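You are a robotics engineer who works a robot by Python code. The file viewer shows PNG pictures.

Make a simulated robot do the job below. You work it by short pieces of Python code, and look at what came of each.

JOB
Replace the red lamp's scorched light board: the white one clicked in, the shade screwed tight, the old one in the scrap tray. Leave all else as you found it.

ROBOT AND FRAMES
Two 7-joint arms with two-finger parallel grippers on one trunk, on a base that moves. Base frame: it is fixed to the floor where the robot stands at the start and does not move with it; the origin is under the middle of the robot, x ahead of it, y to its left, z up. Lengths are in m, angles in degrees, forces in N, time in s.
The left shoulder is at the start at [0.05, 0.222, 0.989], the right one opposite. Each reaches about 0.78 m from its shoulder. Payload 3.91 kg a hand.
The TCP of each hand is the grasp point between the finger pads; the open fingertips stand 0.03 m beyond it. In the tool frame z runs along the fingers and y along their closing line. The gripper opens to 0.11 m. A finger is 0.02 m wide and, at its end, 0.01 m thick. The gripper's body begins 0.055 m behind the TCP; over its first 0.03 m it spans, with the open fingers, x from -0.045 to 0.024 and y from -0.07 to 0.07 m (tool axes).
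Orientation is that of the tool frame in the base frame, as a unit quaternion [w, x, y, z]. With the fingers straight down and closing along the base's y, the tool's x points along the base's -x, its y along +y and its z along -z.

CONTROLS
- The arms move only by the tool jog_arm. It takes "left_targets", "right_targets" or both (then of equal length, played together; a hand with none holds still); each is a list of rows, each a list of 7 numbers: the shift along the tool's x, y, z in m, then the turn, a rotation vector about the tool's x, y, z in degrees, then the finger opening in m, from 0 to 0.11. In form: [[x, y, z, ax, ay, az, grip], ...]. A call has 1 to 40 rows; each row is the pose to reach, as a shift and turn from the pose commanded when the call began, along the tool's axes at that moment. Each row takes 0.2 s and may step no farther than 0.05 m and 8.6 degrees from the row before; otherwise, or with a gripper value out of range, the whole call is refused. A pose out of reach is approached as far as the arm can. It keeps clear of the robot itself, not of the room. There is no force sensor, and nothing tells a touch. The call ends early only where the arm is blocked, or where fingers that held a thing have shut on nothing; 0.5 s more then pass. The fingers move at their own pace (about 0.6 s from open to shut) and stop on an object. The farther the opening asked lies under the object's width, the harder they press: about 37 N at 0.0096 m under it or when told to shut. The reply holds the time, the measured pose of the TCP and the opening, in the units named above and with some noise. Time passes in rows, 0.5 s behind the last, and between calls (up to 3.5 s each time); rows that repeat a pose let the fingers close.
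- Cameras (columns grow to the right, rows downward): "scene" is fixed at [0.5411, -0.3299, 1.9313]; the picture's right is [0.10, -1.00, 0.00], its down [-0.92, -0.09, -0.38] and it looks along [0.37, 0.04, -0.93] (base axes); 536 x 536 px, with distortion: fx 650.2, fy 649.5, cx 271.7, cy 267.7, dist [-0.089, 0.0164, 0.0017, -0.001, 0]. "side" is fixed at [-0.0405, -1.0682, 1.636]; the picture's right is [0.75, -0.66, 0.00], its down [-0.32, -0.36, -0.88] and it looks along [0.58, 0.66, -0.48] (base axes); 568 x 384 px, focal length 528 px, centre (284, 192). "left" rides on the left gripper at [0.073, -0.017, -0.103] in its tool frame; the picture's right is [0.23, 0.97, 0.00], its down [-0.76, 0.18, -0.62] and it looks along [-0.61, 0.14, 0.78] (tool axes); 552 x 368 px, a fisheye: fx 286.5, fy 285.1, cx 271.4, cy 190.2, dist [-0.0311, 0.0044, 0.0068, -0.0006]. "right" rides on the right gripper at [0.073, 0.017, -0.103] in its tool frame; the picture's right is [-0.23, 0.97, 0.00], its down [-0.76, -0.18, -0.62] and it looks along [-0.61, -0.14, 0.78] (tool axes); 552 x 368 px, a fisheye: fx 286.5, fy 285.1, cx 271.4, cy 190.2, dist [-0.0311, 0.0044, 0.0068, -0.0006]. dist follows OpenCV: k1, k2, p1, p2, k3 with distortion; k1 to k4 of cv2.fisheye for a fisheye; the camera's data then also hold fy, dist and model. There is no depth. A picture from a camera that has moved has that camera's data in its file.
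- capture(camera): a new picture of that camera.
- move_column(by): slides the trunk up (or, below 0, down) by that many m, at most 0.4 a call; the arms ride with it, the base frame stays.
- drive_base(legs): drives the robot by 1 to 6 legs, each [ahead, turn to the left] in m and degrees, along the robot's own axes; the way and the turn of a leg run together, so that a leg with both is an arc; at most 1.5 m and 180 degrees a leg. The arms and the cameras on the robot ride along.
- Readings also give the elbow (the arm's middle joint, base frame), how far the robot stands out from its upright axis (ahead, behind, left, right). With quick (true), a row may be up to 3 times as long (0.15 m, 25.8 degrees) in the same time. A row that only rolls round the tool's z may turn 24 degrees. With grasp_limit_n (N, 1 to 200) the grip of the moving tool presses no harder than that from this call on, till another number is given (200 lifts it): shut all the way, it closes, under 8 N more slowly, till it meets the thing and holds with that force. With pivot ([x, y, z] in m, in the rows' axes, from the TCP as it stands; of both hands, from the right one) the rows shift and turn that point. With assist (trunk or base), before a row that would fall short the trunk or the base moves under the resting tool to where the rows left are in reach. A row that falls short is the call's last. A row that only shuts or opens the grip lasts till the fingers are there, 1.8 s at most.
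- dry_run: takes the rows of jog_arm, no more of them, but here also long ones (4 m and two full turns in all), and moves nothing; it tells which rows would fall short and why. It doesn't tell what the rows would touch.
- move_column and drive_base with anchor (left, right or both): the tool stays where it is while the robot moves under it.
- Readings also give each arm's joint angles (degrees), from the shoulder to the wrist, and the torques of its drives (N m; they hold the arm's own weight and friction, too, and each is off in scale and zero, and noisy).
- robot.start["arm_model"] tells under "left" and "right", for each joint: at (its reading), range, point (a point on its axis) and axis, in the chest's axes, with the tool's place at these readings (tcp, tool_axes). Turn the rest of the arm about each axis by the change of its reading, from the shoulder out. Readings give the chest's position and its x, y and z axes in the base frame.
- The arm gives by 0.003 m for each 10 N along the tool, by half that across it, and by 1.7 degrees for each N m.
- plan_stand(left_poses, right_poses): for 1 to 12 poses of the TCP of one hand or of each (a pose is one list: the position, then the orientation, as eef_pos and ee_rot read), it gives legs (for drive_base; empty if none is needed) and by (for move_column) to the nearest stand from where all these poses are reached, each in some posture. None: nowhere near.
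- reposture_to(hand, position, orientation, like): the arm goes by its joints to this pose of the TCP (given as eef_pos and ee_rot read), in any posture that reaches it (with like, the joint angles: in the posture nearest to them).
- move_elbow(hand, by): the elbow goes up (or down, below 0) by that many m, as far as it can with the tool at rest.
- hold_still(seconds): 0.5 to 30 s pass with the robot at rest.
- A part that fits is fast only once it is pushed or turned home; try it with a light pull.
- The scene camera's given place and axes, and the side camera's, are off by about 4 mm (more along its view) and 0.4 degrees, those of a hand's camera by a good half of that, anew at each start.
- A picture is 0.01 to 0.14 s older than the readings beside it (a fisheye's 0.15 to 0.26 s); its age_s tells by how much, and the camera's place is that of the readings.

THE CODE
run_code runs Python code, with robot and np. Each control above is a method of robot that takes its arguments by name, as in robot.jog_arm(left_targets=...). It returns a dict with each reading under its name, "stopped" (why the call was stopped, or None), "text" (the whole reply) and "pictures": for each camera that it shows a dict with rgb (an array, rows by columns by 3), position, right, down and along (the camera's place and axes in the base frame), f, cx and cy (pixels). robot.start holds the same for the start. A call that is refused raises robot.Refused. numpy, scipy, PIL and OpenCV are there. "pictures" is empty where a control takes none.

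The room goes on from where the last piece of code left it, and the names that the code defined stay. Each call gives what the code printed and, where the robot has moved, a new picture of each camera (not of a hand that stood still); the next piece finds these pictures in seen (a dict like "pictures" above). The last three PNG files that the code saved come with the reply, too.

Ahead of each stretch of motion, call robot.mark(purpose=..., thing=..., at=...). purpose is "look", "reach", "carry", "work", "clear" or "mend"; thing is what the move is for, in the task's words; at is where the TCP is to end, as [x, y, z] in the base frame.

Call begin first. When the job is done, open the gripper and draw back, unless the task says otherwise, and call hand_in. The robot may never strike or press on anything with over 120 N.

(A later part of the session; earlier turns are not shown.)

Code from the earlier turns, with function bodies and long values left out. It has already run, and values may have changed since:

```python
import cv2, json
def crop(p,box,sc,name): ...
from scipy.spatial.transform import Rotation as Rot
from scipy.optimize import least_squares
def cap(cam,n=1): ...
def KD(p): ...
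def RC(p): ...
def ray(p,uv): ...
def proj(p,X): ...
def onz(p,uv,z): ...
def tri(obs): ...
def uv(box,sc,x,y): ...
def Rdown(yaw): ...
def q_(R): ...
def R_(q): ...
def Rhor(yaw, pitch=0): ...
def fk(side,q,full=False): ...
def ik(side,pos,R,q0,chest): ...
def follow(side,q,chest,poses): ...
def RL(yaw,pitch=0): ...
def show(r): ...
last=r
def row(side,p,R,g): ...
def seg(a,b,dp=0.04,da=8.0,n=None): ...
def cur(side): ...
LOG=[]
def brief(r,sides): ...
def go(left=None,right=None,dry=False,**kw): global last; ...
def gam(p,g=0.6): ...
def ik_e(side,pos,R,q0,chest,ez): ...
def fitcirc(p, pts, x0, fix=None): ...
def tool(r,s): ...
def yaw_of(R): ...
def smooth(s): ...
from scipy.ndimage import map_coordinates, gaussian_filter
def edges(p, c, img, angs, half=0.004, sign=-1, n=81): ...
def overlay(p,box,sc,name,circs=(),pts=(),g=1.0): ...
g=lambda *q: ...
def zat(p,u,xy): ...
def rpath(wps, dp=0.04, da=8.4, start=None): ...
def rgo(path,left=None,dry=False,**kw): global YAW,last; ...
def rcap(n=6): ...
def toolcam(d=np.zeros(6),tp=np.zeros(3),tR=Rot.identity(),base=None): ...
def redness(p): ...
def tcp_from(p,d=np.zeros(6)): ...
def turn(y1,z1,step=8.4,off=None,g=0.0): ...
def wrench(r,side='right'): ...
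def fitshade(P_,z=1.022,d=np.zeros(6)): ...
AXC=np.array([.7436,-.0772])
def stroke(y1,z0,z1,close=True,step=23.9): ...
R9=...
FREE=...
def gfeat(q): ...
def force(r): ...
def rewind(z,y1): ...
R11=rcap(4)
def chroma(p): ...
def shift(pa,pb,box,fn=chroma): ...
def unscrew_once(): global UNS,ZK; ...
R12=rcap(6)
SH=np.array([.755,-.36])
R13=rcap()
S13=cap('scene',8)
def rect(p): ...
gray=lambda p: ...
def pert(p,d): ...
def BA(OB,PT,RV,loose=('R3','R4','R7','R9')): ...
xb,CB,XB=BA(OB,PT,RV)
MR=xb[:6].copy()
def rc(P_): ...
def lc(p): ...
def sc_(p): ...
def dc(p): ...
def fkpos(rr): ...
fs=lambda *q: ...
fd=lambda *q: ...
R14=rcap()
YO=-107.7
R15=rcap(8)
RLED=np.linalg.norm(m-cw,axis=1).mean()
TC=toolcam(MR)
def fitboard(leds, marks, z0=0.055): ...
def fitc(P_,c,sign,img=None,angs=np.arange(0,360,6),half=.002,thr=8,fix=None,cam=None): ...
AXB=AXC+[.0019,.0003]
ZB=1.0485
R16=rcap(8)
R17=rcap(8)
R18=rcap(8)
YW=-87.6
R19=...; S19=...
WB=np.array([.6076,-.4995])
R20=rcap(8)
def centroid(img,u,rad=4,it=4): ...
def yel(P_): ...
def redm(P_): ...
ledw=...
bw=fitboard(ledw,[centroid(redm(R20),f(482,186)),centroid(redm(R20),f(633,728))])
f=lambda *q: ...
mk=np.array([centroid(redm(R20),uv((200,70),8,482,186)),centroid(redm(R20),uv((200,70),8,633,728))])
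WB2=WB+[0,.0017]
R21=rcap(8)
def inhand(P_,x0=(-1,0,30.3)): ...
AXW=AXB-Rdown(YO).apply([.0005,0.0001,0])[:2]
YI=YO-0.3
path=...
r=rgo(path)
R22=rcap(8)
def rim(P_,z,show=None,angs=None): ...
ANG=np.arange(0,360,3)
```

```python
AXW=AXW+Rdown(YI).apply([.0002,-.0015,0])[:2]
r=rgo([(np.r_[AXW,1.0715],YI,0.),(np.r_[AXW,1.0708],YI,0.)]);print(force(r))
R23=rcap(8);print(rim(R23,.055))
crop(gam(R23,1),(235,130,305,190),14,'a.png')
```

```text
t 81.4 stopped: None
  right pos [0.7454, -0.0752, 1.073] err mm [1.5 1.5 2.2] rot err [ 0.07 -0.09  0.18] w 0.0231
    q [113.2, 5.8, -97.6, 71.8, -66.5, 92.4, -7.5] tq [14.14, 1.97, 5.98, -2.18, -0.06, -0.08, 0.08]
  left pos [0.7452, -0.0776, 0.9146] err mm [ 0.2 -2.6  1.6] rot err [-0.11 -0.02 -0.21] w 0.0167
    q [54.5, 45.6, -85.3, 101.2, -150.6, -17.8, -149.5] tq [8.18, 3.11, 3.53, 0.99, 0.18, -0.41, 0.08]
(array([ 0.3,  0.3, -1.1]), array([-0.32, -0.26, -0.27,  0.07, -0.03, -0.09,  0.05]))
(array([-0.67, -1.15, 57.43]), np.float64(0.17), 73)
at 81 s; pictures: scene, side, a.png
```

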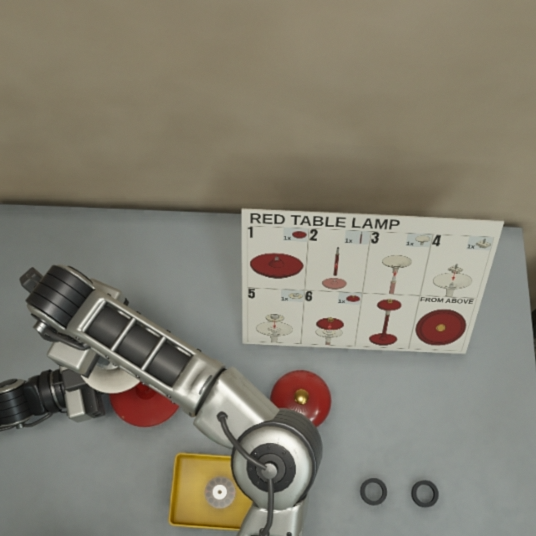

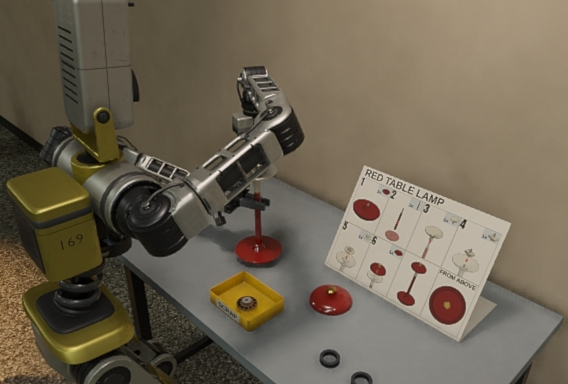

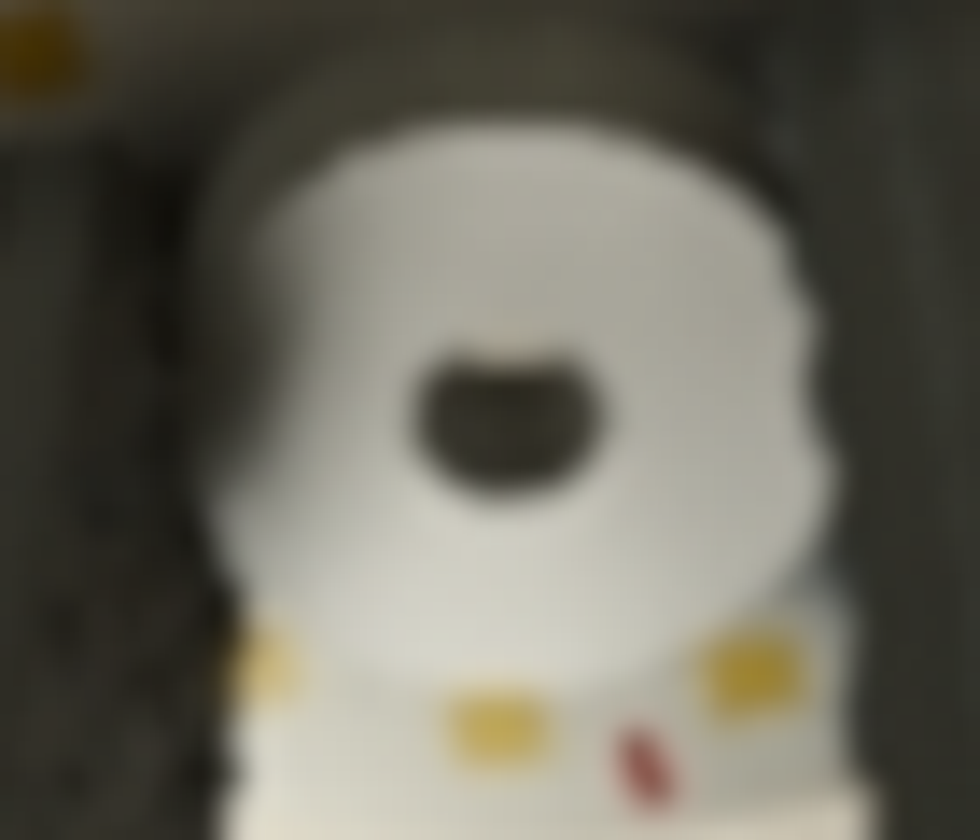

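```python
R23=rcap(4);a=rim(R23,.055);print(a)
if a[0][2]>57:
    last=robot.hold_still(seconds=0.5);brief(last,['right']);R23=rcap(8);print(rim(R23,.055),force(last))
```

```text
(array([-0.65, -1.17, 57.58]), np.float64(0.18), 68)
t 81.9 stopped: None
  right pos [0.7453, -0.075, 1.073] err mm [1.4 1.7 2.2] rot err [ 0.16 -0.03  0.18] w 0.0231
    q [113.2, 5.8, -97.6, 71.8, -66.5, 92.4, -7.5] tq [14.49, 1.8, 6.14, -2.38, -0.03, 0.02, 0.02]
(array([-0.96,  0.21, 56.03]), np.float64(0.15), 76) (array([ 0. ,  0. , -0.2]), array([ 0.03, -0.43, -0.11, -0.13, -0.  ,  0.01, -0.01]))
at 82 s; pictures: scene, side
```

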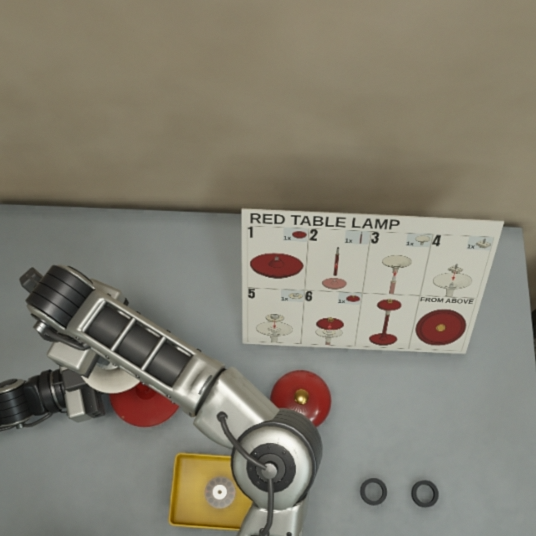

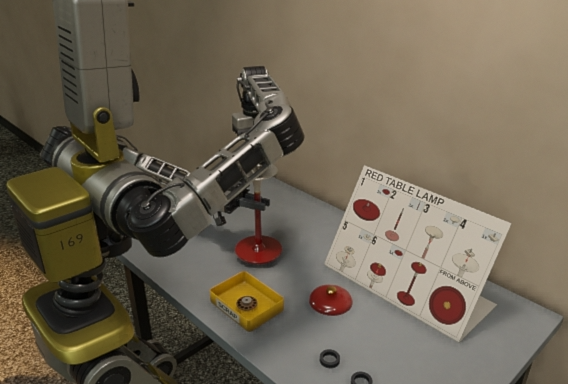

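```python
FREE.append((last['right_joint angles'],last['right_joint torques']))
AXW=AXW+Rdown(YI).apply([0,.0002,0])[:2]
r=rgo([(np.r_[AXW,z],YI,0.) for z in (1.0688,1.0665,1.064,1.062)]);F=force(r);print(F)
R24=rcap(4);print(rim(R24,.048))
if F[0][2]>-4:
    r=rgo([(np.r_[AXW,z],YI,0.) for z in (1.058,1.055,1.0525,1.0505,1.0495,1.049)]);F=force(r);print(F)
    R24=rcap(6);print(rim(R24,.035))
crop(np.hstack([gam(P_,1)[80:210,205:335] for P_ in (R17,R24)]),(0,0,260,130),6,'a.png')
```

```text
t 83.0 stopped: None
  right pos [0.7457, -0.0753, 1.0642] err mm [1.6 1.5 2.2] rot err [ 0.07 -0.09  0.18] w 0.0231
    q [112.4, 6.0, -98.0, 72.7, -67.0, 91.5, -7.1] tq [13.96, 2.69, 5.96, -1.91, -0.11, -0.07, 0.06]
  left pos [0.7452, -0.0775, 0.9146] err mm [ 0.2 -2.5  1.6] rot err [-0.23 -0.04 -0.32] w 0.0167
    q [54.5, 45.6, -85.3, 101.2, -150.6, -17.8, -149.5] tq [8.59, 3.31, 3.52, 0.71, 0.19, -0.42, 0.1]
(array([ 0.5,  0.1, -1.3]), array([-0.52,  0.57, -0.33,  0.3 , -0.08, -0.08,  0.03]))
(array([-0.8 , -0.01, 48.09]), np.float64(0.15), 77)
t 84.3 stopped: None
  right pos [0.7441, -0.0751, 1.0507] err mm [0.  1.7 1.7] rot err [ 0.07 -0.09  0.18] w 0.0231
    q [111.3, 6.4, -98.7, 74.1, -68.0, 90.0, -6.4] tq [14.09, 2.29, 6.17, -1.84, 0.09, 0.06, 0.04]
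  left pos [0.7451, -0.0776, 0.9146] err mm [ 0.1 -2.6  1.6] rot err [-0.16 -0.09 -0.17] w 0.0167
    q [54.4, 45.6, -85.3, 101.3, -150.6, -17.8, -149.5] tq [8.68, 3.54, 3.19, 0.82, 0.16, -0.42, 0.16]
(array([-0.6, -0.1, -0.8]), array([-0.43,  0.27, -0.21,  0.31,  0.12,  0.05,  0.01]))
(array([-0.57,  0.33, 35.88]), np.float64(0.16), 85)
at 84 s; pictures: scene, right, left, side, a.png
```

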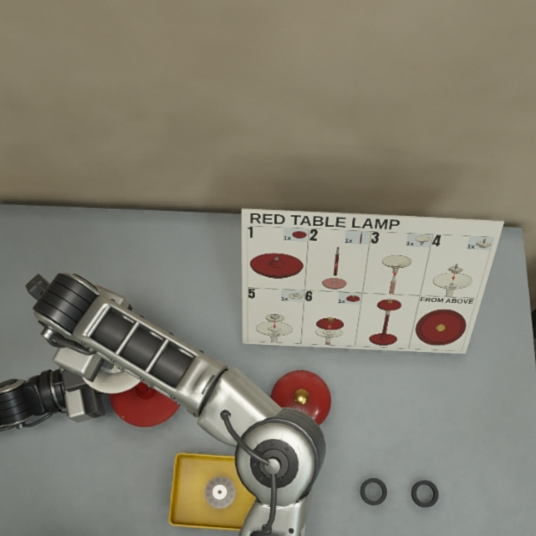

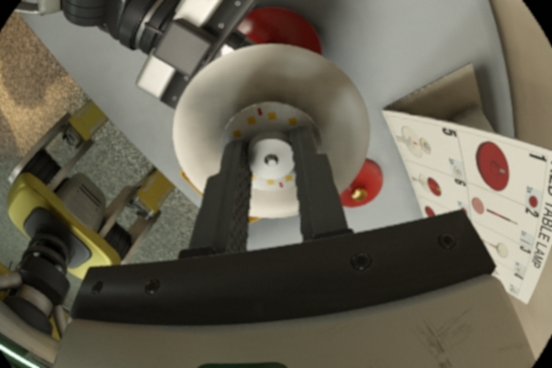

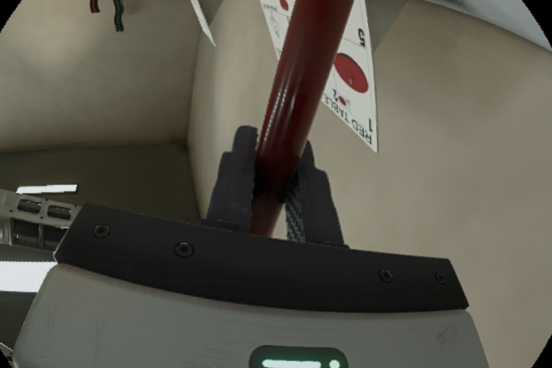

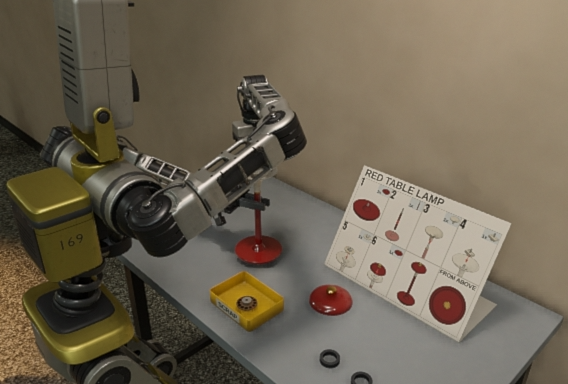

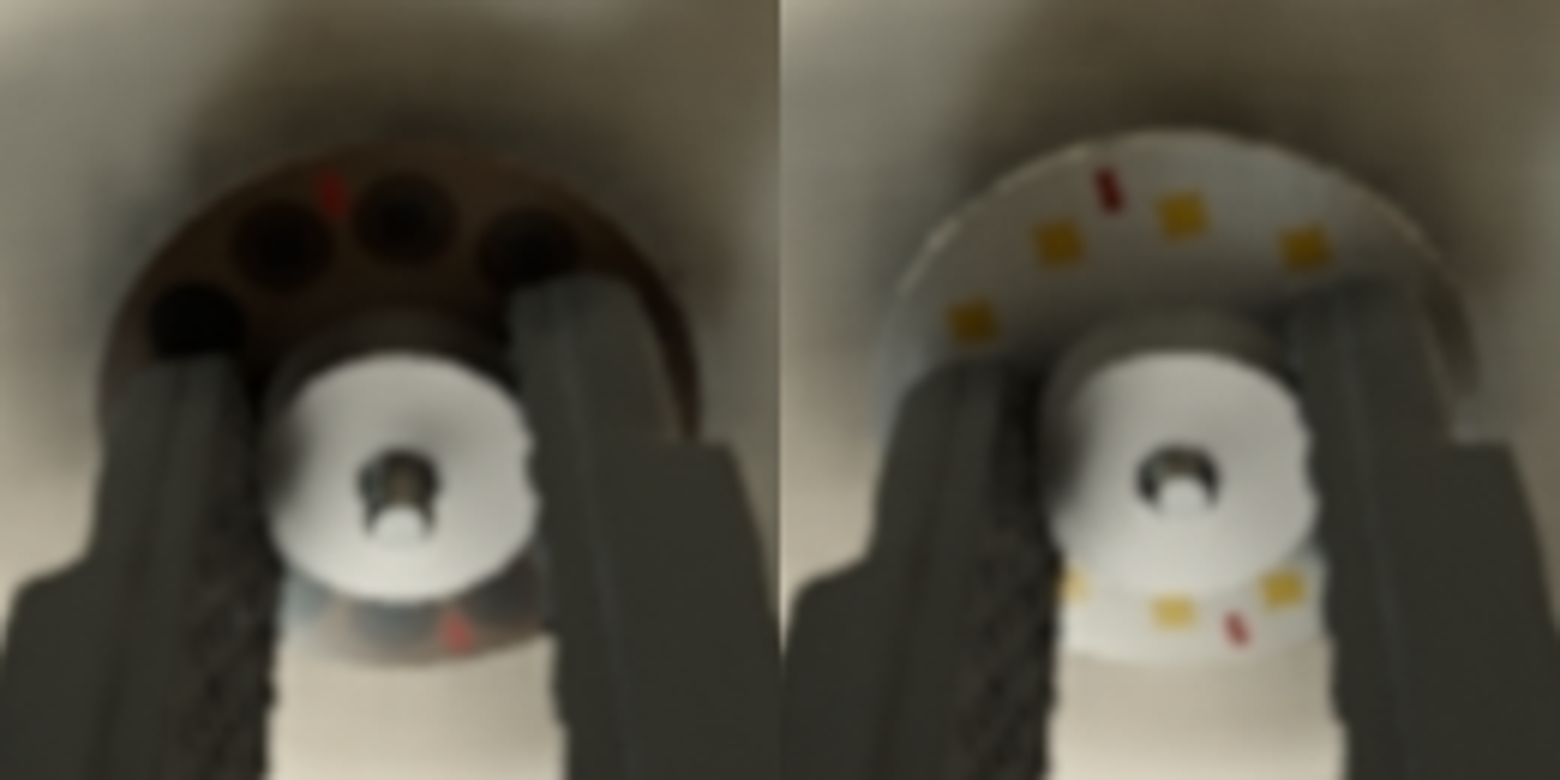

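```python
AXW=AXW+Rdown(YI).apply([.0003,.0003,0])[:2]
robot.mark(purpose='work',thing="white light board (click in)",at=[AXW[0],AXW[1],1.048])
r=rgo([(np.r_[AXW,z],YI,0.) for z in (1.047,1.045,1.043,1.0415,1.0408,1.0405)]);F=force(r);print(F)
R25=rcap(6);print(rim(R25,.033));b=inhand(R25)
crop(np.hstack([gam(P_,1)[80:210,205:335] for P_ in (R17,R25)]),(0,0,260,130),6,'a.png')
```

```text
t 85.6 stopped: None
  right pos [0.7451, -0.0745, 1.0488] err mm [0.6 2.1 8.3] rot err [ 0.04 -0.25  0.18] w 0.0231
    q [111.1, 6.4, -98.7, 74.1, -68.3, 89.8, -6.4] tq [8.81, 0.61, 3.09, -0.44, 0.18, -0.24, 0.05]
  left pos [0.7449, -0.0775, 0.9146] err mm [-0.1 -2.5  1.6] rot err [-0.2  -0.16 -0.21] w 0.0167
    q [54.4, 45.6, -85.3, 101.1, -150.6, -18.0, -149.5] tq [9.09, 3.4, 3.1, 1.35, 0.14, -0.46, 0.07]
(array([ -0.3,   1.4, -13.6]), array([-5.72, -1.4 , -3.29,  1.69,  0.21, -0.25,  0.02]))
(array([-1.06, -0.25, 33.02]), np.float64(0.15), 76)
[259.3449 111.2913 280.6459 184.5569]
board in tool mm/deg [-0.58  0.14 29.1  -0.25] rms 0.06 marks [[ 23.2  -0.1]
 [-23.3   0.1]]
hole (array([-0.0009, -0.0001,  0.021 ,  0.0033]), np.float64(0.23), 47)
at 86 s; pictures: scene, left, side, a.png
```

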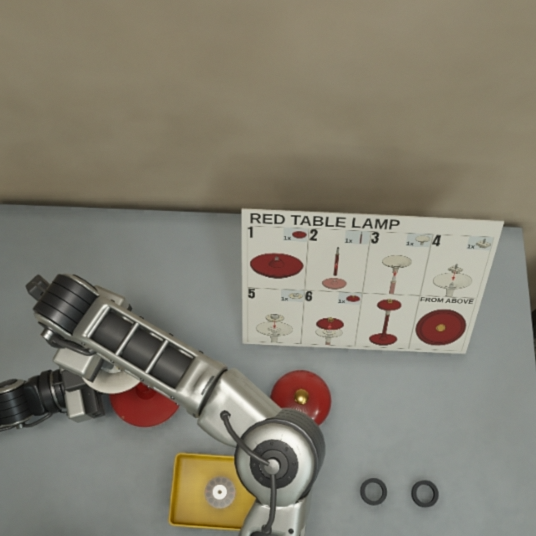

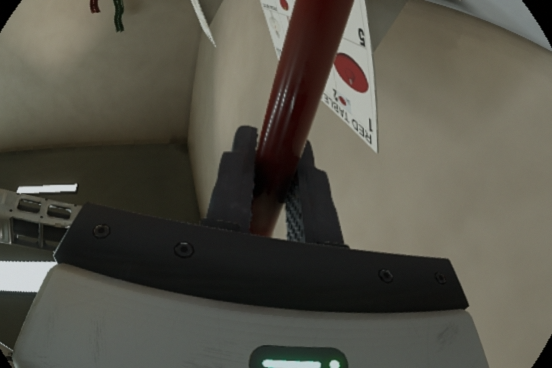

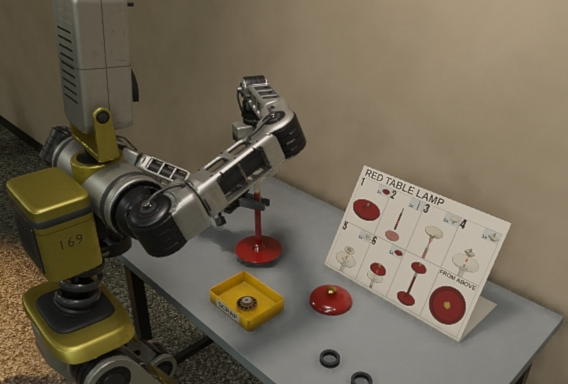

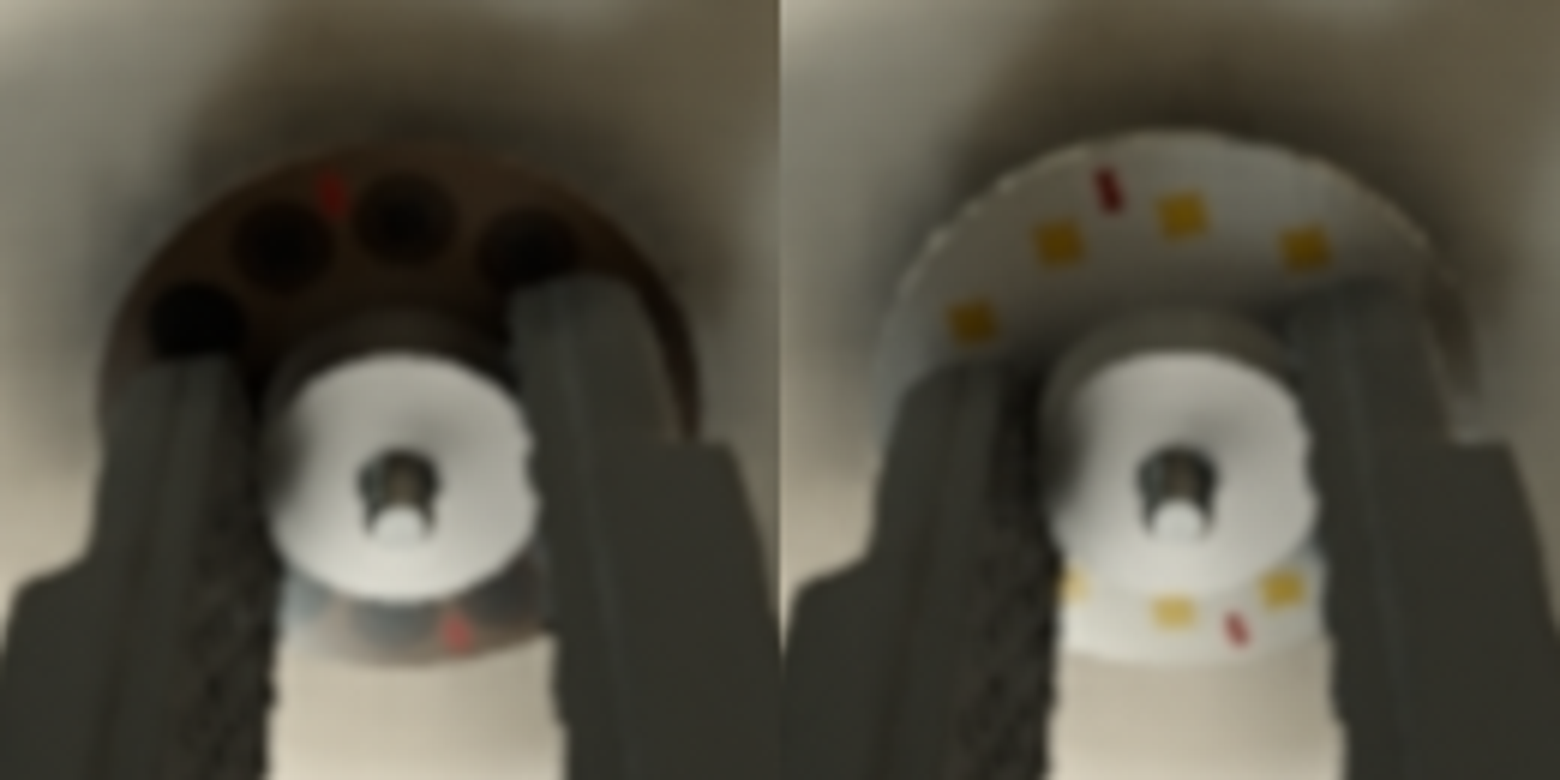

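```python
r=rgo([(np.r_[AXW,z],YI,0.) for z in (1.045,1.048,1.0497,1.0503,1.0504)]);F=force(r);print(F)
R26=rcap(6);print(rim(R26,.033));b=inhand(R26)
crop(np.hstack([gam(P_,1)[80:210,205:335] for P_ in (R25,R26)]),(0,0,260,130),6,'a.png')
```

```text
t 86.7 stopped: None
  right pos [0.7449, -0.0754, 1.0496] err mm [ 0.4  1.2 -0.8] rot err [0.09 0.07 0.18] w 0.0231
    q [111.1, 6.2, -98.7, 73.6, -68.1, 90.2, -6.7] tq [16.28, 2.37, 7.36, -3.04, -0.18, -0.11, 0.04]
  left pos [0.7455, -0.0775, 0.9147] err mm [ 0.5 -2.5  1.7] rot err [-0.2   0.14 -0.17] w 0.0167
    q [54.6, 45.6, -85.3, 101.3, -150.5, -17.8, -149.3] tq [8.36, 2.78, 3.43, 0.97, 0.14, -0.38, -0.02]
(array([1. , 0.2, 4. ]), array([ 1.72,  0.35,  0.99, -0.91, -0.15, -0.12,  0.01]))
(array([-1.02, -0.23, 33.03]), np.float64(0.15), 86)
[259.3542 111.3247 280.6373 184.5725]
board in tool mm/deg [-0.59  0.14 29.11 -0.24] rms 0.06 marks [[ 23.2  -0.1]
 [-23.3   0.1]]
hole (array([-0.0008,  0.    ,  0.021 ,  0.0032]), np.float64(0.27), 49)
at 87 s; pictures: scene, left, side, a.png
```

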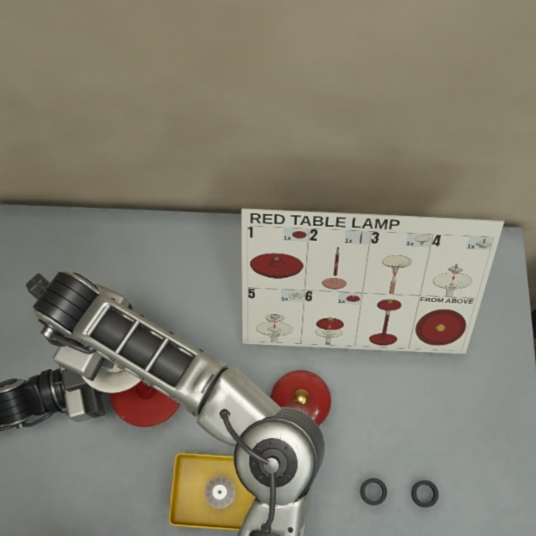

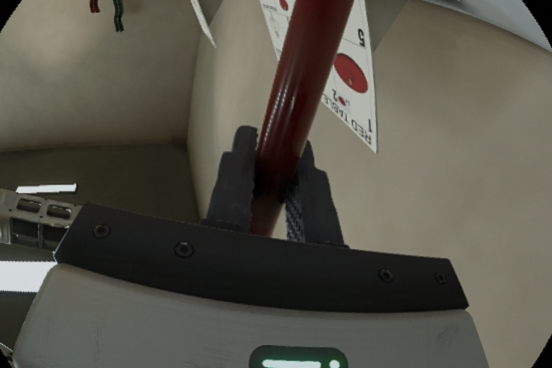

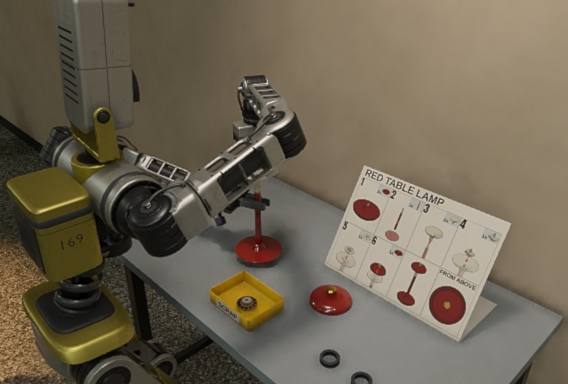

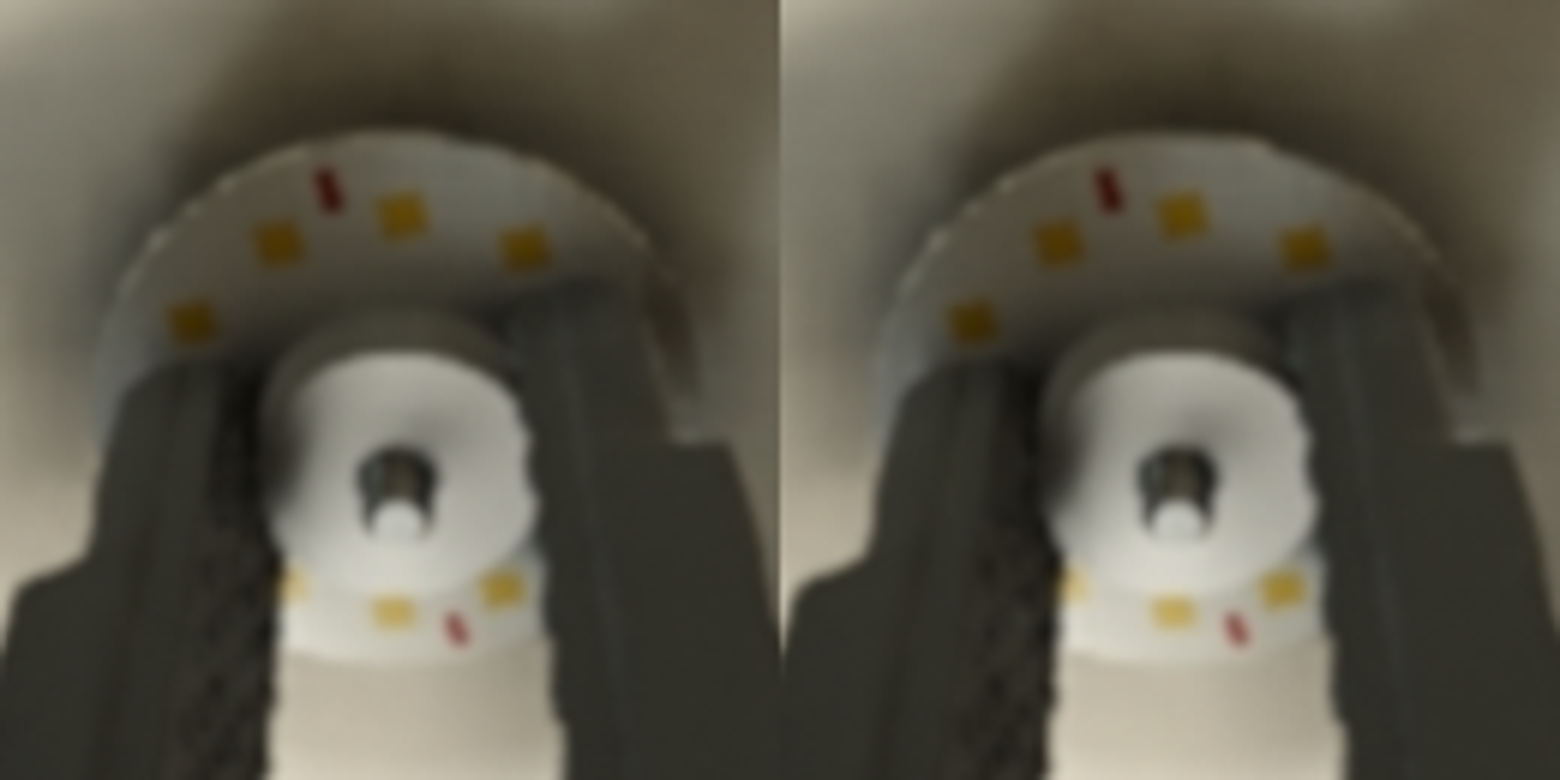

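```python
robot.mark(purpose='clear',thing="white light board",at=[AXW[0],AXW[1],1.09])
r=rgo([(np.r_[AXW,1.048],YI,0.),(np.r_[AXW,1.0485],YI,0.04),(np.r_[AXW,1.054],YI,0.045),(np.r_[AXW,1.085],YI,0.045)])
robot.mark(purpose='reach',thing="shade",at=[SH[0],SH[1],.7965])
r=rgo(rpath([([.745,-.11,1.097],YI+3,.045,1),([.749,-.25,1.07],-97,.045,3),([.753,-.33,.98],-85,.045,3),([.755,-.358,.86],-72,.045,3),(np.r_[SH,.825],-70,.045,1),(np.r_[SH,.806],-70,.042,1),(np.r_[SH,.798],-70,.04,1),(np.r_[SH,.7968],-70,.04,1),(np.r_[SH,.7966],-70,.04,1)]));print(force(r))
R27=rcap(8);S27=cap('scene',8);D27=cap('side',8)
def shade_t(P_,show=None):
    a=P_['rgb'].astype(float);img=-(a[...,0]-a[...,1])/(a.sum(2)+30)*400;c=np.array([-.001,0,.052,.0563])
    for it in range(3):
        e,st=edges(TC,c,a[...,1],ANG,sign=1,half=.004 if it==0 else .0015);ok=(st>10)&((ANG<122)|(ANG>238)|(abs(ANG-185)<14));m=ok
        for k in range(3):
            c,er=fitcirc(TC,e[m],c,{2:.052});res=np.linalg.norm(onz(TC,e,c[2])[:,:2]-c[:2],axis=1)-c[3];m=ok&(abs(res)<max(.0004,1.8e-3*er))
    if show: overlay(P_,(160,20,380,230),5,show,[c],e[m])
    return (c*1e3).round(2),er,int(m.sum())
for nm,P_ in (('R9',R9),('R11',R11),('R12',R12),('R13',R13),('R14',R14),('R27',R27)): print(nm,shade_t(P_))
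u=proj(S13,[.744,-.076,1.02]).astype(int)
for S_ in (S13,S19,S27): print(fitc(S_,[.7437,-.0779,1.0162,.0555],-1,cam=sc_(S_),angs=np.arange(0,360,3),half=.003,thr=10)[0]*1e3)
crop(S27,(u[0]-50,u[1]-50,u[0]+50,u[1]+50),8,'b.png')
crop(np.hstack([gam(P_,.8)[100:210,215:325] for P_ in (R14,R27)]),(0,0,220,110),7,'a.png')
```

```text
t 88.2 stopped: None
  right pos [0.744, -0.0744, 1.0852] err mm [-0.5  2.2  0.2] rot err [ 0.16 -0.03  0.18] w 0.0451
    q [114.8, 5.1, -97.8, 70.2, -64.9, 93.4, -8.4] tq [14.61, 2.4, 6.26, -2.17, 0.02, 0.06, 0.03]
  left pos [0.7452, -0.0776, 0.9146] err mm [ 0.2 -2.6  1.6] rot err [-0.07  0.05 -0.39] w 0.0167
    q [54.6, 45.6, -85.3, 101.3, -150.6, -17.7, -149.4] tq [8.1, 3.49, 3.32, 1.01, 0.28, -0.21, 0.01]
t 91.6 stopped: None
  right pos [0.7558, -0.3588, 0.7967] err mm [0.8 1.2 0.1] rot err [ 0.16  0.03 -0.21] w 0.0417
    q [85.9, 46.5, -110.9, 87.9, -92.1, 66.0, -68.0] tq [13.17, 0.46, 6.15, -0.1, -0.06, -0.06, 0.06]
  left pos [0.7451, -0.0776, 0.9146] err mm [ 0.1 -2.6  1.6] rot err [-0.11 -0.02 -0.21] w 0.0167
    q [54.5, 45.6, -85.3, 101.2, -150.6, -17.8, -149.5] tq [9.27, 3.61, 2.67, 1.07, 0.2, -0.23, 0.14]
(array([ 0.4,  0.1, -1.4]), array([-0.24, -0.32, -0.42, -0.11, -0.03, -0.07,  0.03]))
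R9 (array([-0.74,  0.19, 52.  , 55.97]), np.float64(0.58), 67)
R11 (array([ 0.07,  0.25, 52.  , 55.82]), np.float64(0.63), 67)
R12 (array([-0.07,  0.19, 52.  , 56.13]), np.float64(0.62), 64)
R13 (array([ 0.72, -0.01, 52.  , 56.28]), np.float64(0.62), 84)
R14 (array([ 1.16,  0.47, 52.  , 55.97]), np.float64(0.41), 63)
R27 (array([ 2.51,  2.17, 52.  , 55.41]), np.float64(0.4), 70)
[ 744.5018  -77.1108 1016.2      55.6148]
[ 744.5366  -77.3759 1016.2      55.6362]
[ 744.4605  -77.3923 1016.2      55.6291]
at 92 s; pictures: scene, right, left, side, b.png, a.png
```

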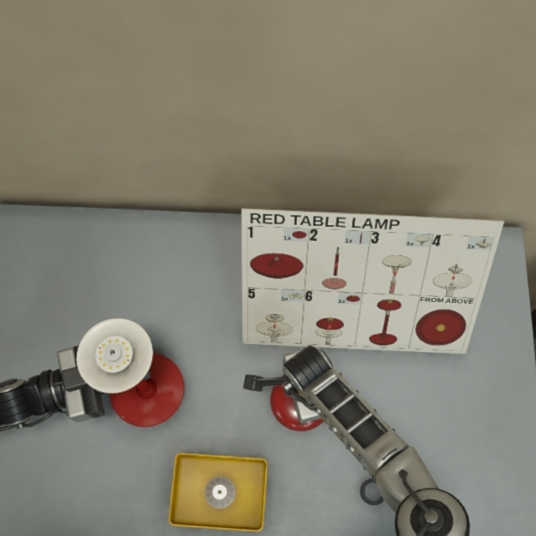

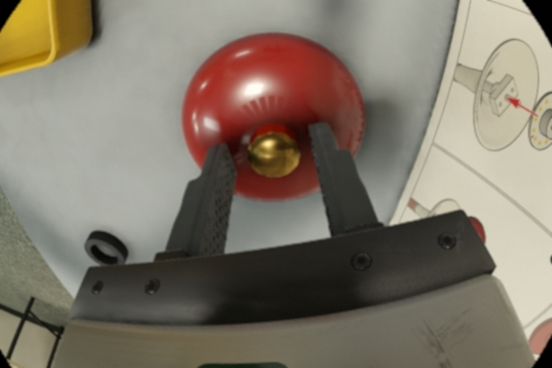

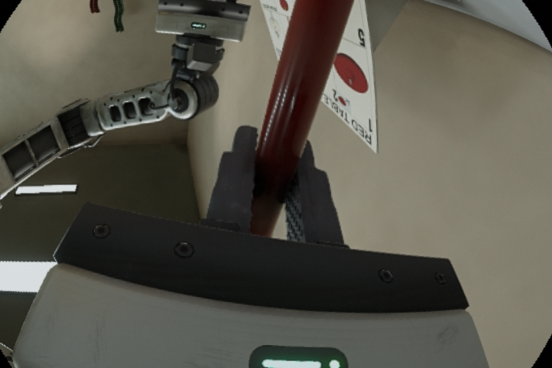

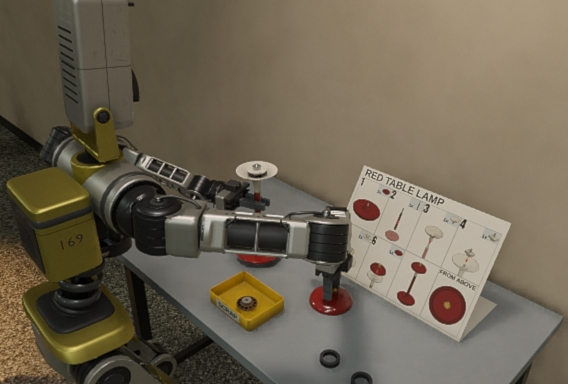

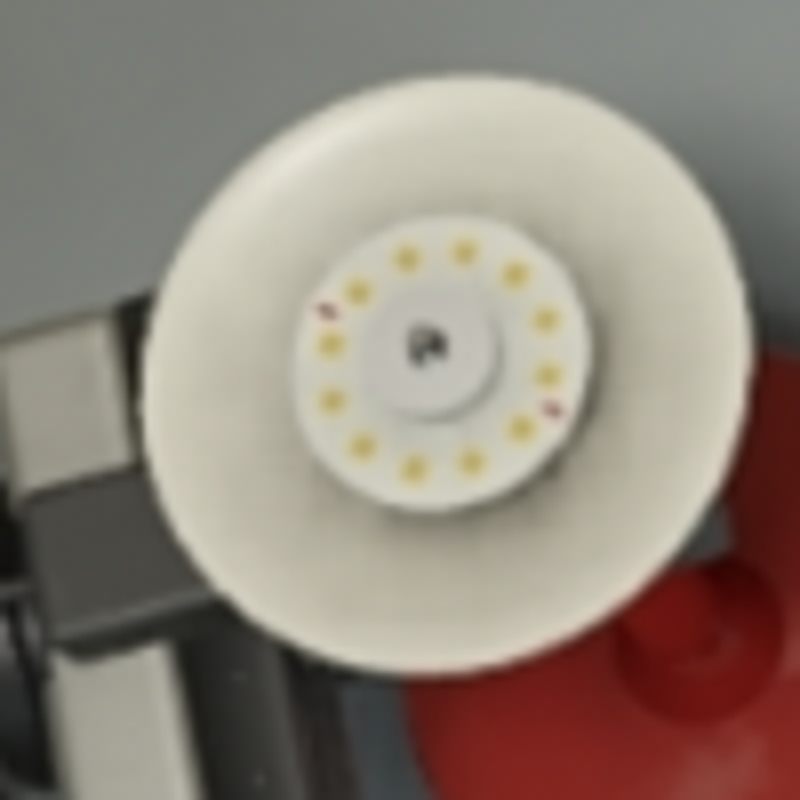

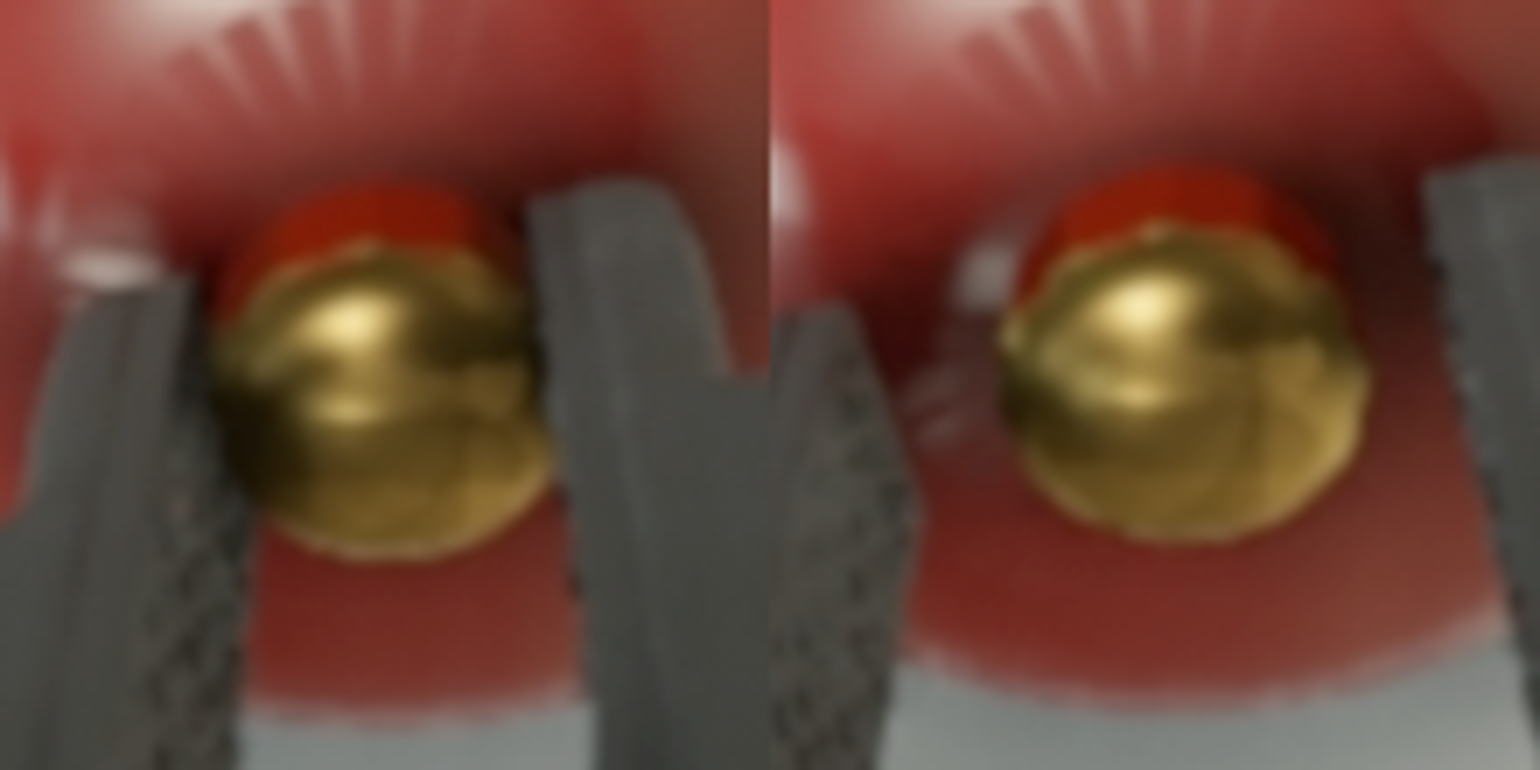

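```python
SH2=SH+Rdown(-70).apply([.0011,.0015,0])[:2]
r=rgo([(np.r_[SH2,.796],-70,.033),(np.r_[SH2,.796],-70,0.)]);print(force(r))
AXS=AXC+[0,-.0003]
robot.mark(purpose='carry',thing="shade",at=[AXS[0],AXS[1],1.077])
path=rpath([(np.r_[SH2,.806],-70,0.,1),(np.r_[SH2,.835],-64,0.,1),([.753,-.335,.97],-36,0.,4),([.751,-.27,1.075],-11,0.,3),([.748,-.19,1.118],14,0.,3),([.745,-.10,1.122],38,0.,3),(np.r_[AXS,1.113]+[0,-.003,0],44,0.,1),(np.r_[AXS,1.098],45,0.,1),(np.r_[AXS,1.086],45,0.,1),(np.r_[AXS,1.0812],45,0.,1),(np.r_[AXS,1.0802],45,0.,1),(np.r_[AXS,1.080],45,0.,1)])
r=rgo(path);print(force(r))
R28=rcap(8);S28=cap('scene',8);D28=cap('side',8)
print(shade_t(R12),shade_t(R28))
def cmp12(P_):
    for nm,box,fn in (('knob',(255,160,285,183),chroma),('shade l',(174,85,200,140),chroma),('shade top l',(190,40,222,75),chroma),('shade bottom',(255,190,292,208),chroma),('left hand',(365,30,420,120),gray),('lamp base',(235,2,305,28),chroma),('sheet',(20,50,140,200),gray),('floor',(515,10,545,60),gray)):
        print(nm,shift(R12,P_,box,fn).round(2),end='; ')
cmp12(R28)
crop(np.hstack([gam(P_,.8)[0:230,165:425] for P_ in (R12,R28)]),(0,0,520,230),3,'a.png')
```

```text
t 92.3 stopped: None
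  right pos [0.7562, -0.357, 0.7985] err mm [0.2 1.5 2.5] rot err [ 0.16  0.03 -0.21] w 0.0237
    q [85.9, 46.1, -110.8, 87.7, -92.0, 66.1, -67.9] tq [13.33, 1.53, 6.23, 0.05, 0.03, 0.09, 0.02]
  left pos [0.7451, -0.0776, 0.9146] err mm [ 0.1 -2.6  1.6] rot err [-0.22 -0.04 -0.1 ] w 0.0167
    q [54.5, 45.6, -85.3, 101.2, -150.6, -17.8, -149.5] tq [8.76, 3.16, 3.37, 0.78, 0.18, -0.35, 0.11]
(array([-0.5, -0.3, -0.3]), array([-0.13,  0.76, -0.34,  0.04,  0.06,  0.08, -0.01]))
t 96.6 stopped: None
  right pos [0.7437, -0.0749, 1.0822] err mm [0.1 2.6 2.2] rot err [0.   0.   0.03] w 0.0237
    q [108.6, 5.8, -88.9, 71.0, -73.2, 98.7, -158.8] tq [14.89, 2.08, 6.32, -1.74, 0.01, 0.08, 0.05]
  left pos [0.7451, -0.0776, 0.9146] err mm [ 0.1 -2.6  1.6] rot err [-0.11 -0.02 -0.21] w 0.0167
    q [54.4, 45.6, -85.3, 101.2, -150.6, -17.9, -149.5] tq [8.26, 2.96, 3.31, 0.87, 0.18, -0.42, 0.04]
(array([-0.2, -0.3,  0.4]), array([ 0.29,  0.23, -0.07, -0.17,  0.04,  0.07,  0.02]))
(array([-0.07,  0.19, 52.  , 56.13]), np.float64(0.62), 64) (array([-0.25,  0.23, 52.  , 56.25]), np.float64(0.69), 66)
knob [0.2  0.37]; shade l [-0.   0.8]; shade top l [0.19 0.12]; shade bottom [0.42 0.3 ]; left hand [-1.87 -0.11]; lamp base [-0.42 -0.12]; sheet [ 0.11 -1.85]; floor [0.06 1.3 ];
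at 97 s; pictures: scene, right, side, a.png
```

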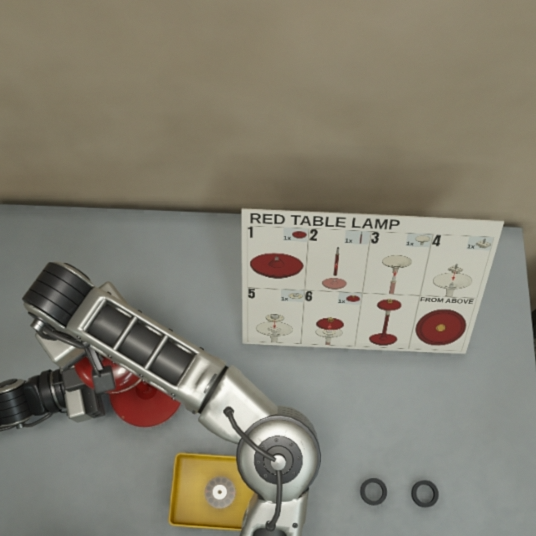

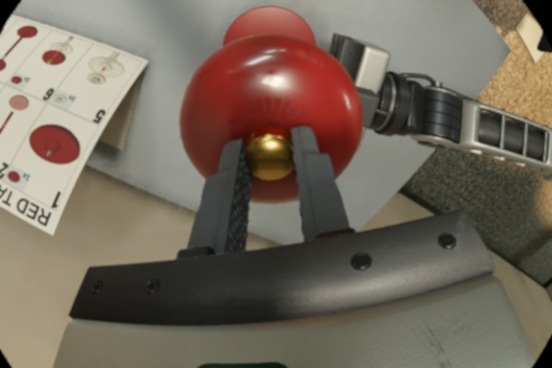

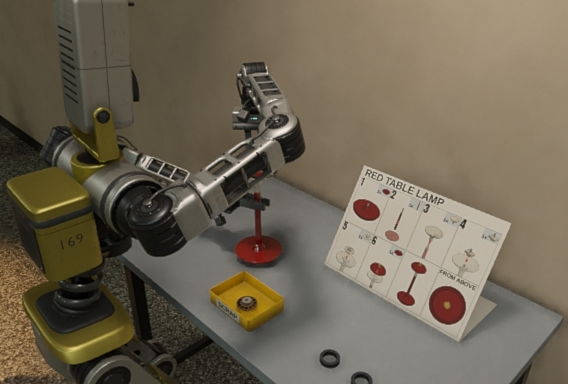

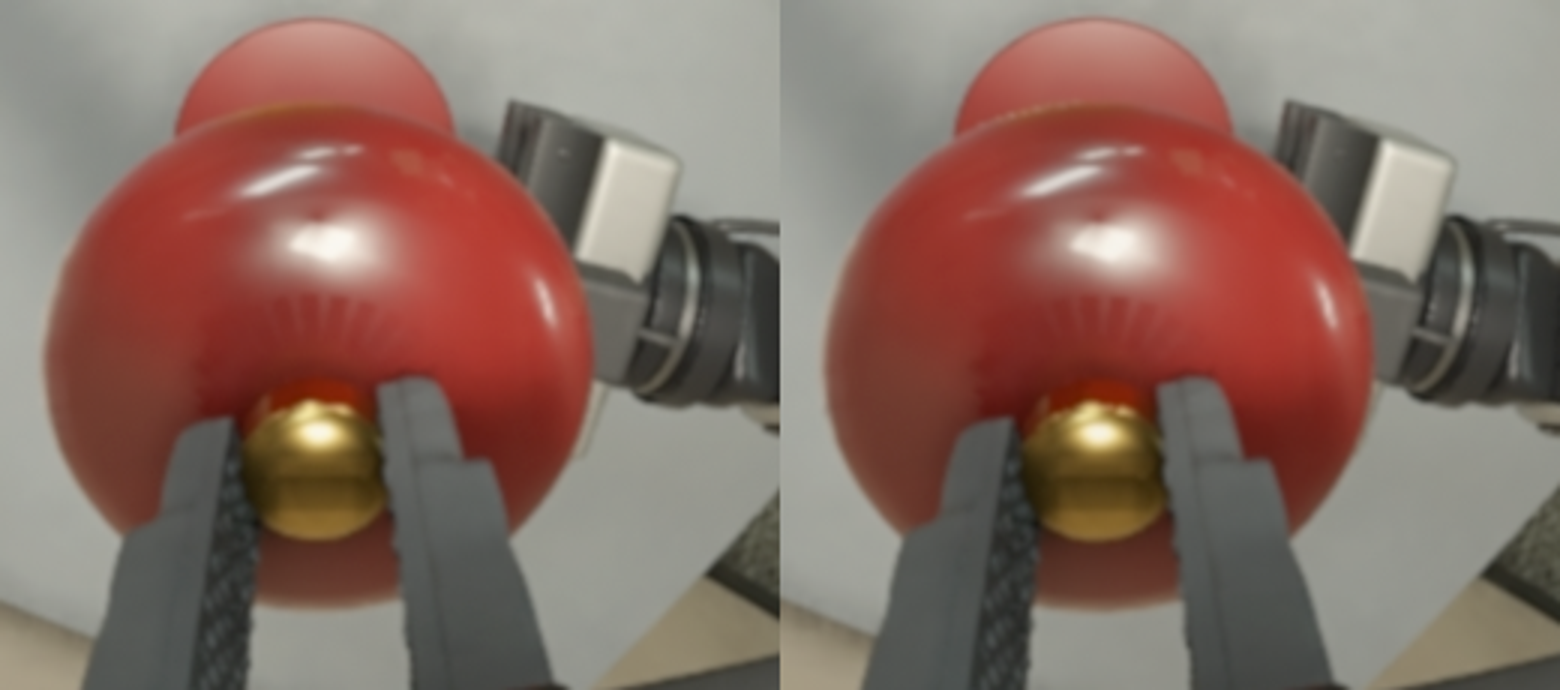

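```python
P12=rc(R12);g12=cv2.cvtColor(R12['rgb'],cv2.COLOR_RGB2GRAY)
sheetX=np.array([v for k,v in XB.items() if not isinstance(k,str)]);sc0=sheetX.mean(0);sn=np.linalg.svd(sheetX-sc0)[2][2]
regs=[('hand',[(345,30),(395,45),(400,70),(450,75),(450,140),(372,135),(368,90)],.945),('sheet',[(5,35),(140,65),(55,225),(5,195)],None),('floor',[(515,25),(545,55),(548,100),(505,90),(520,60)],0.)]
U=[];X3=[];LB=[]
for nm,poly,z in regs:
    m=np.zeros_like(g12);cv2.fillPoly(m,[np.array(poly)],255)
    ft=cv2.goodFeaturesToTrack(g12,30,0.03,6,mask=m,blockSize=5).reshape(-1,2)
    d=ray(P12,ft)
    X=onz(P12,ft,z) if z is not None else P12['position']+d*(((sc0-P12['position'])@sn)/(d@sn))[:,None]
    U+=list(ft);X3+=list(X);LB+=[nm]*len(ft)
U=np.array(U,np.float32);X3=np.array(X3);LB=np.array(LB)
def hp(g): g=g.astype(np.float32);l=np.log(g+8);return np.clip(128+110*(l-cv2.GaussianBlur(l,(0,0),5)),0,255).astype(np.uint8)
def relpose(P_):
    g=cv2.cvtColor(P_['rgb'],cv2.COLOR_RGB2GRAY);u0=proj(rc(P_),X3).astype(np.float32)
    u1,st,er=cv2.calcOpticalFlowPyrLK(hp(g12),hp(g),U.reshape(-1,1,2),u0.reshape(-1,1,2).copy(),winSize=(13,13),maxLevel=1,flags=cv2.OPTFLOW_USE_INITIAL_FLOW)
    u1=u1.reshape(-1,2);m=st.ravel()>0;tp,tR=P_['tool']
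    def pose(x): return tp+x[:3]*1e-3,Rot.from_rotvec(x[3:]*1e-3)*tR
    s=least_squares(lambda x:(proj(toolcam(MR,*pose(x)),X3[m])-u1[m]).ravel(),np.full(6,.01),loss='cauchy',f_scale=.3)
    p,R=pose(s.x);return (p+R.apply([0,0,.045]))*1e3,np.degrees(R.apply([0,0,1])[:2]),round(yaw_of(R),2),np.median(abs(s.fun)).round(2)
for nm,P_ in (('R9',R9),('R11',R11),('R12',R12),('R28',R28)): print(nm,relpose(P_),shift(R12,P_,(255,160,285,183)).round(2))
```

```text
R9 (array([ 745.1634,  -76.6333, 1031.5328]), array([ 0.0822, -0.0127]), np.float64(38.21), np.float64(0.28)) [0.55 0.85]
R11 (array([ 745.2822,  -76.858 , 1033.5177]), array([0.1879, 0.1078]), np.float64(38.19), np.float64(0.31)) [ 0.43 -0.33]
R12 (array([ 744.7654,  -76.4169, 1036.8001]), array([-0.044 ,  0.1058]), np.float64(45.18), np.float64(0.0)) [-0. -0.]
R28 (array([ 744.1878,  -75.4285, 1039.0425]), array([0.0118, 0.0102]), np.float64(45.53), np.float64(0.04)) [0.2  0.37]
at 97 s; pictures: none, as the robot has not moved
```

```python
AXS=AXS+[.0006,-.0012]
r=rgo([(np.r_[AXS,1.079],45,0.),(np.r_[AXS,1.0786],45,0.),(np.r_[AXS,1.0785],45,0.),(np.r_[AXS,1.0784],45,0.)]);print(force(r),fkpos(r))
R29=rcap(8);print(relpose(R29))
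for rr,c in LOG:
    if rr['t'] in (38.1,38.7,46.8,55.0,96.6): print(rr['t'],fkpos(rr))
```

```text
t 97.6 stopped: None
  right pos [0.7446, -0.0765, 1.08] err mm [0.4 2.2 1.6] rot err [-0.04  0.11  0.03] w 0.0237
    q [108.4, 6.0, -89.0, 71.1, -73.4, 98.6, -158.9] tq [14.64, 1.45, 6.21, -1.93, -0.03, -0.01, 0.06]
  left pos [0.7451, -0.0775, 0.9146] err mm [ 0.1 -2.5  1.6] rot err [-0.18  0.02 -0.14] w 0.0167
    q [54.4, 45.6, -85.3, 101.2, -150.6, -17.9, -149.5] tq [8.23, 2.89, 3.56, 0.59, 0.19, -0.39, 0.03]
(array([ 0.2,  0.1, -0.3]), array([ 0.01, -0.37, -0.19, -0.37, -0.  , -0.02,  0.03])) [ 0.7449 -0.0764  1.0799]
(array([ 745.1991,  -77.2748, 1036.1917]), array([-0.0038, -0.0293]), np.float64(45.47), np.float64(0.03))
38.1 [ 0.7442 -0.0752  1.0759]
38.7 [ 0.7447 -0.0756  1.0773]
46.8 [ 0.7441 -0.0754  1.0789]
55.0 [ 0.7448 -0.0764  1.0813]
96.6 [ 0.7438 -0.0749  1.0817]
at 98 s; pictures: scene, left, side
```

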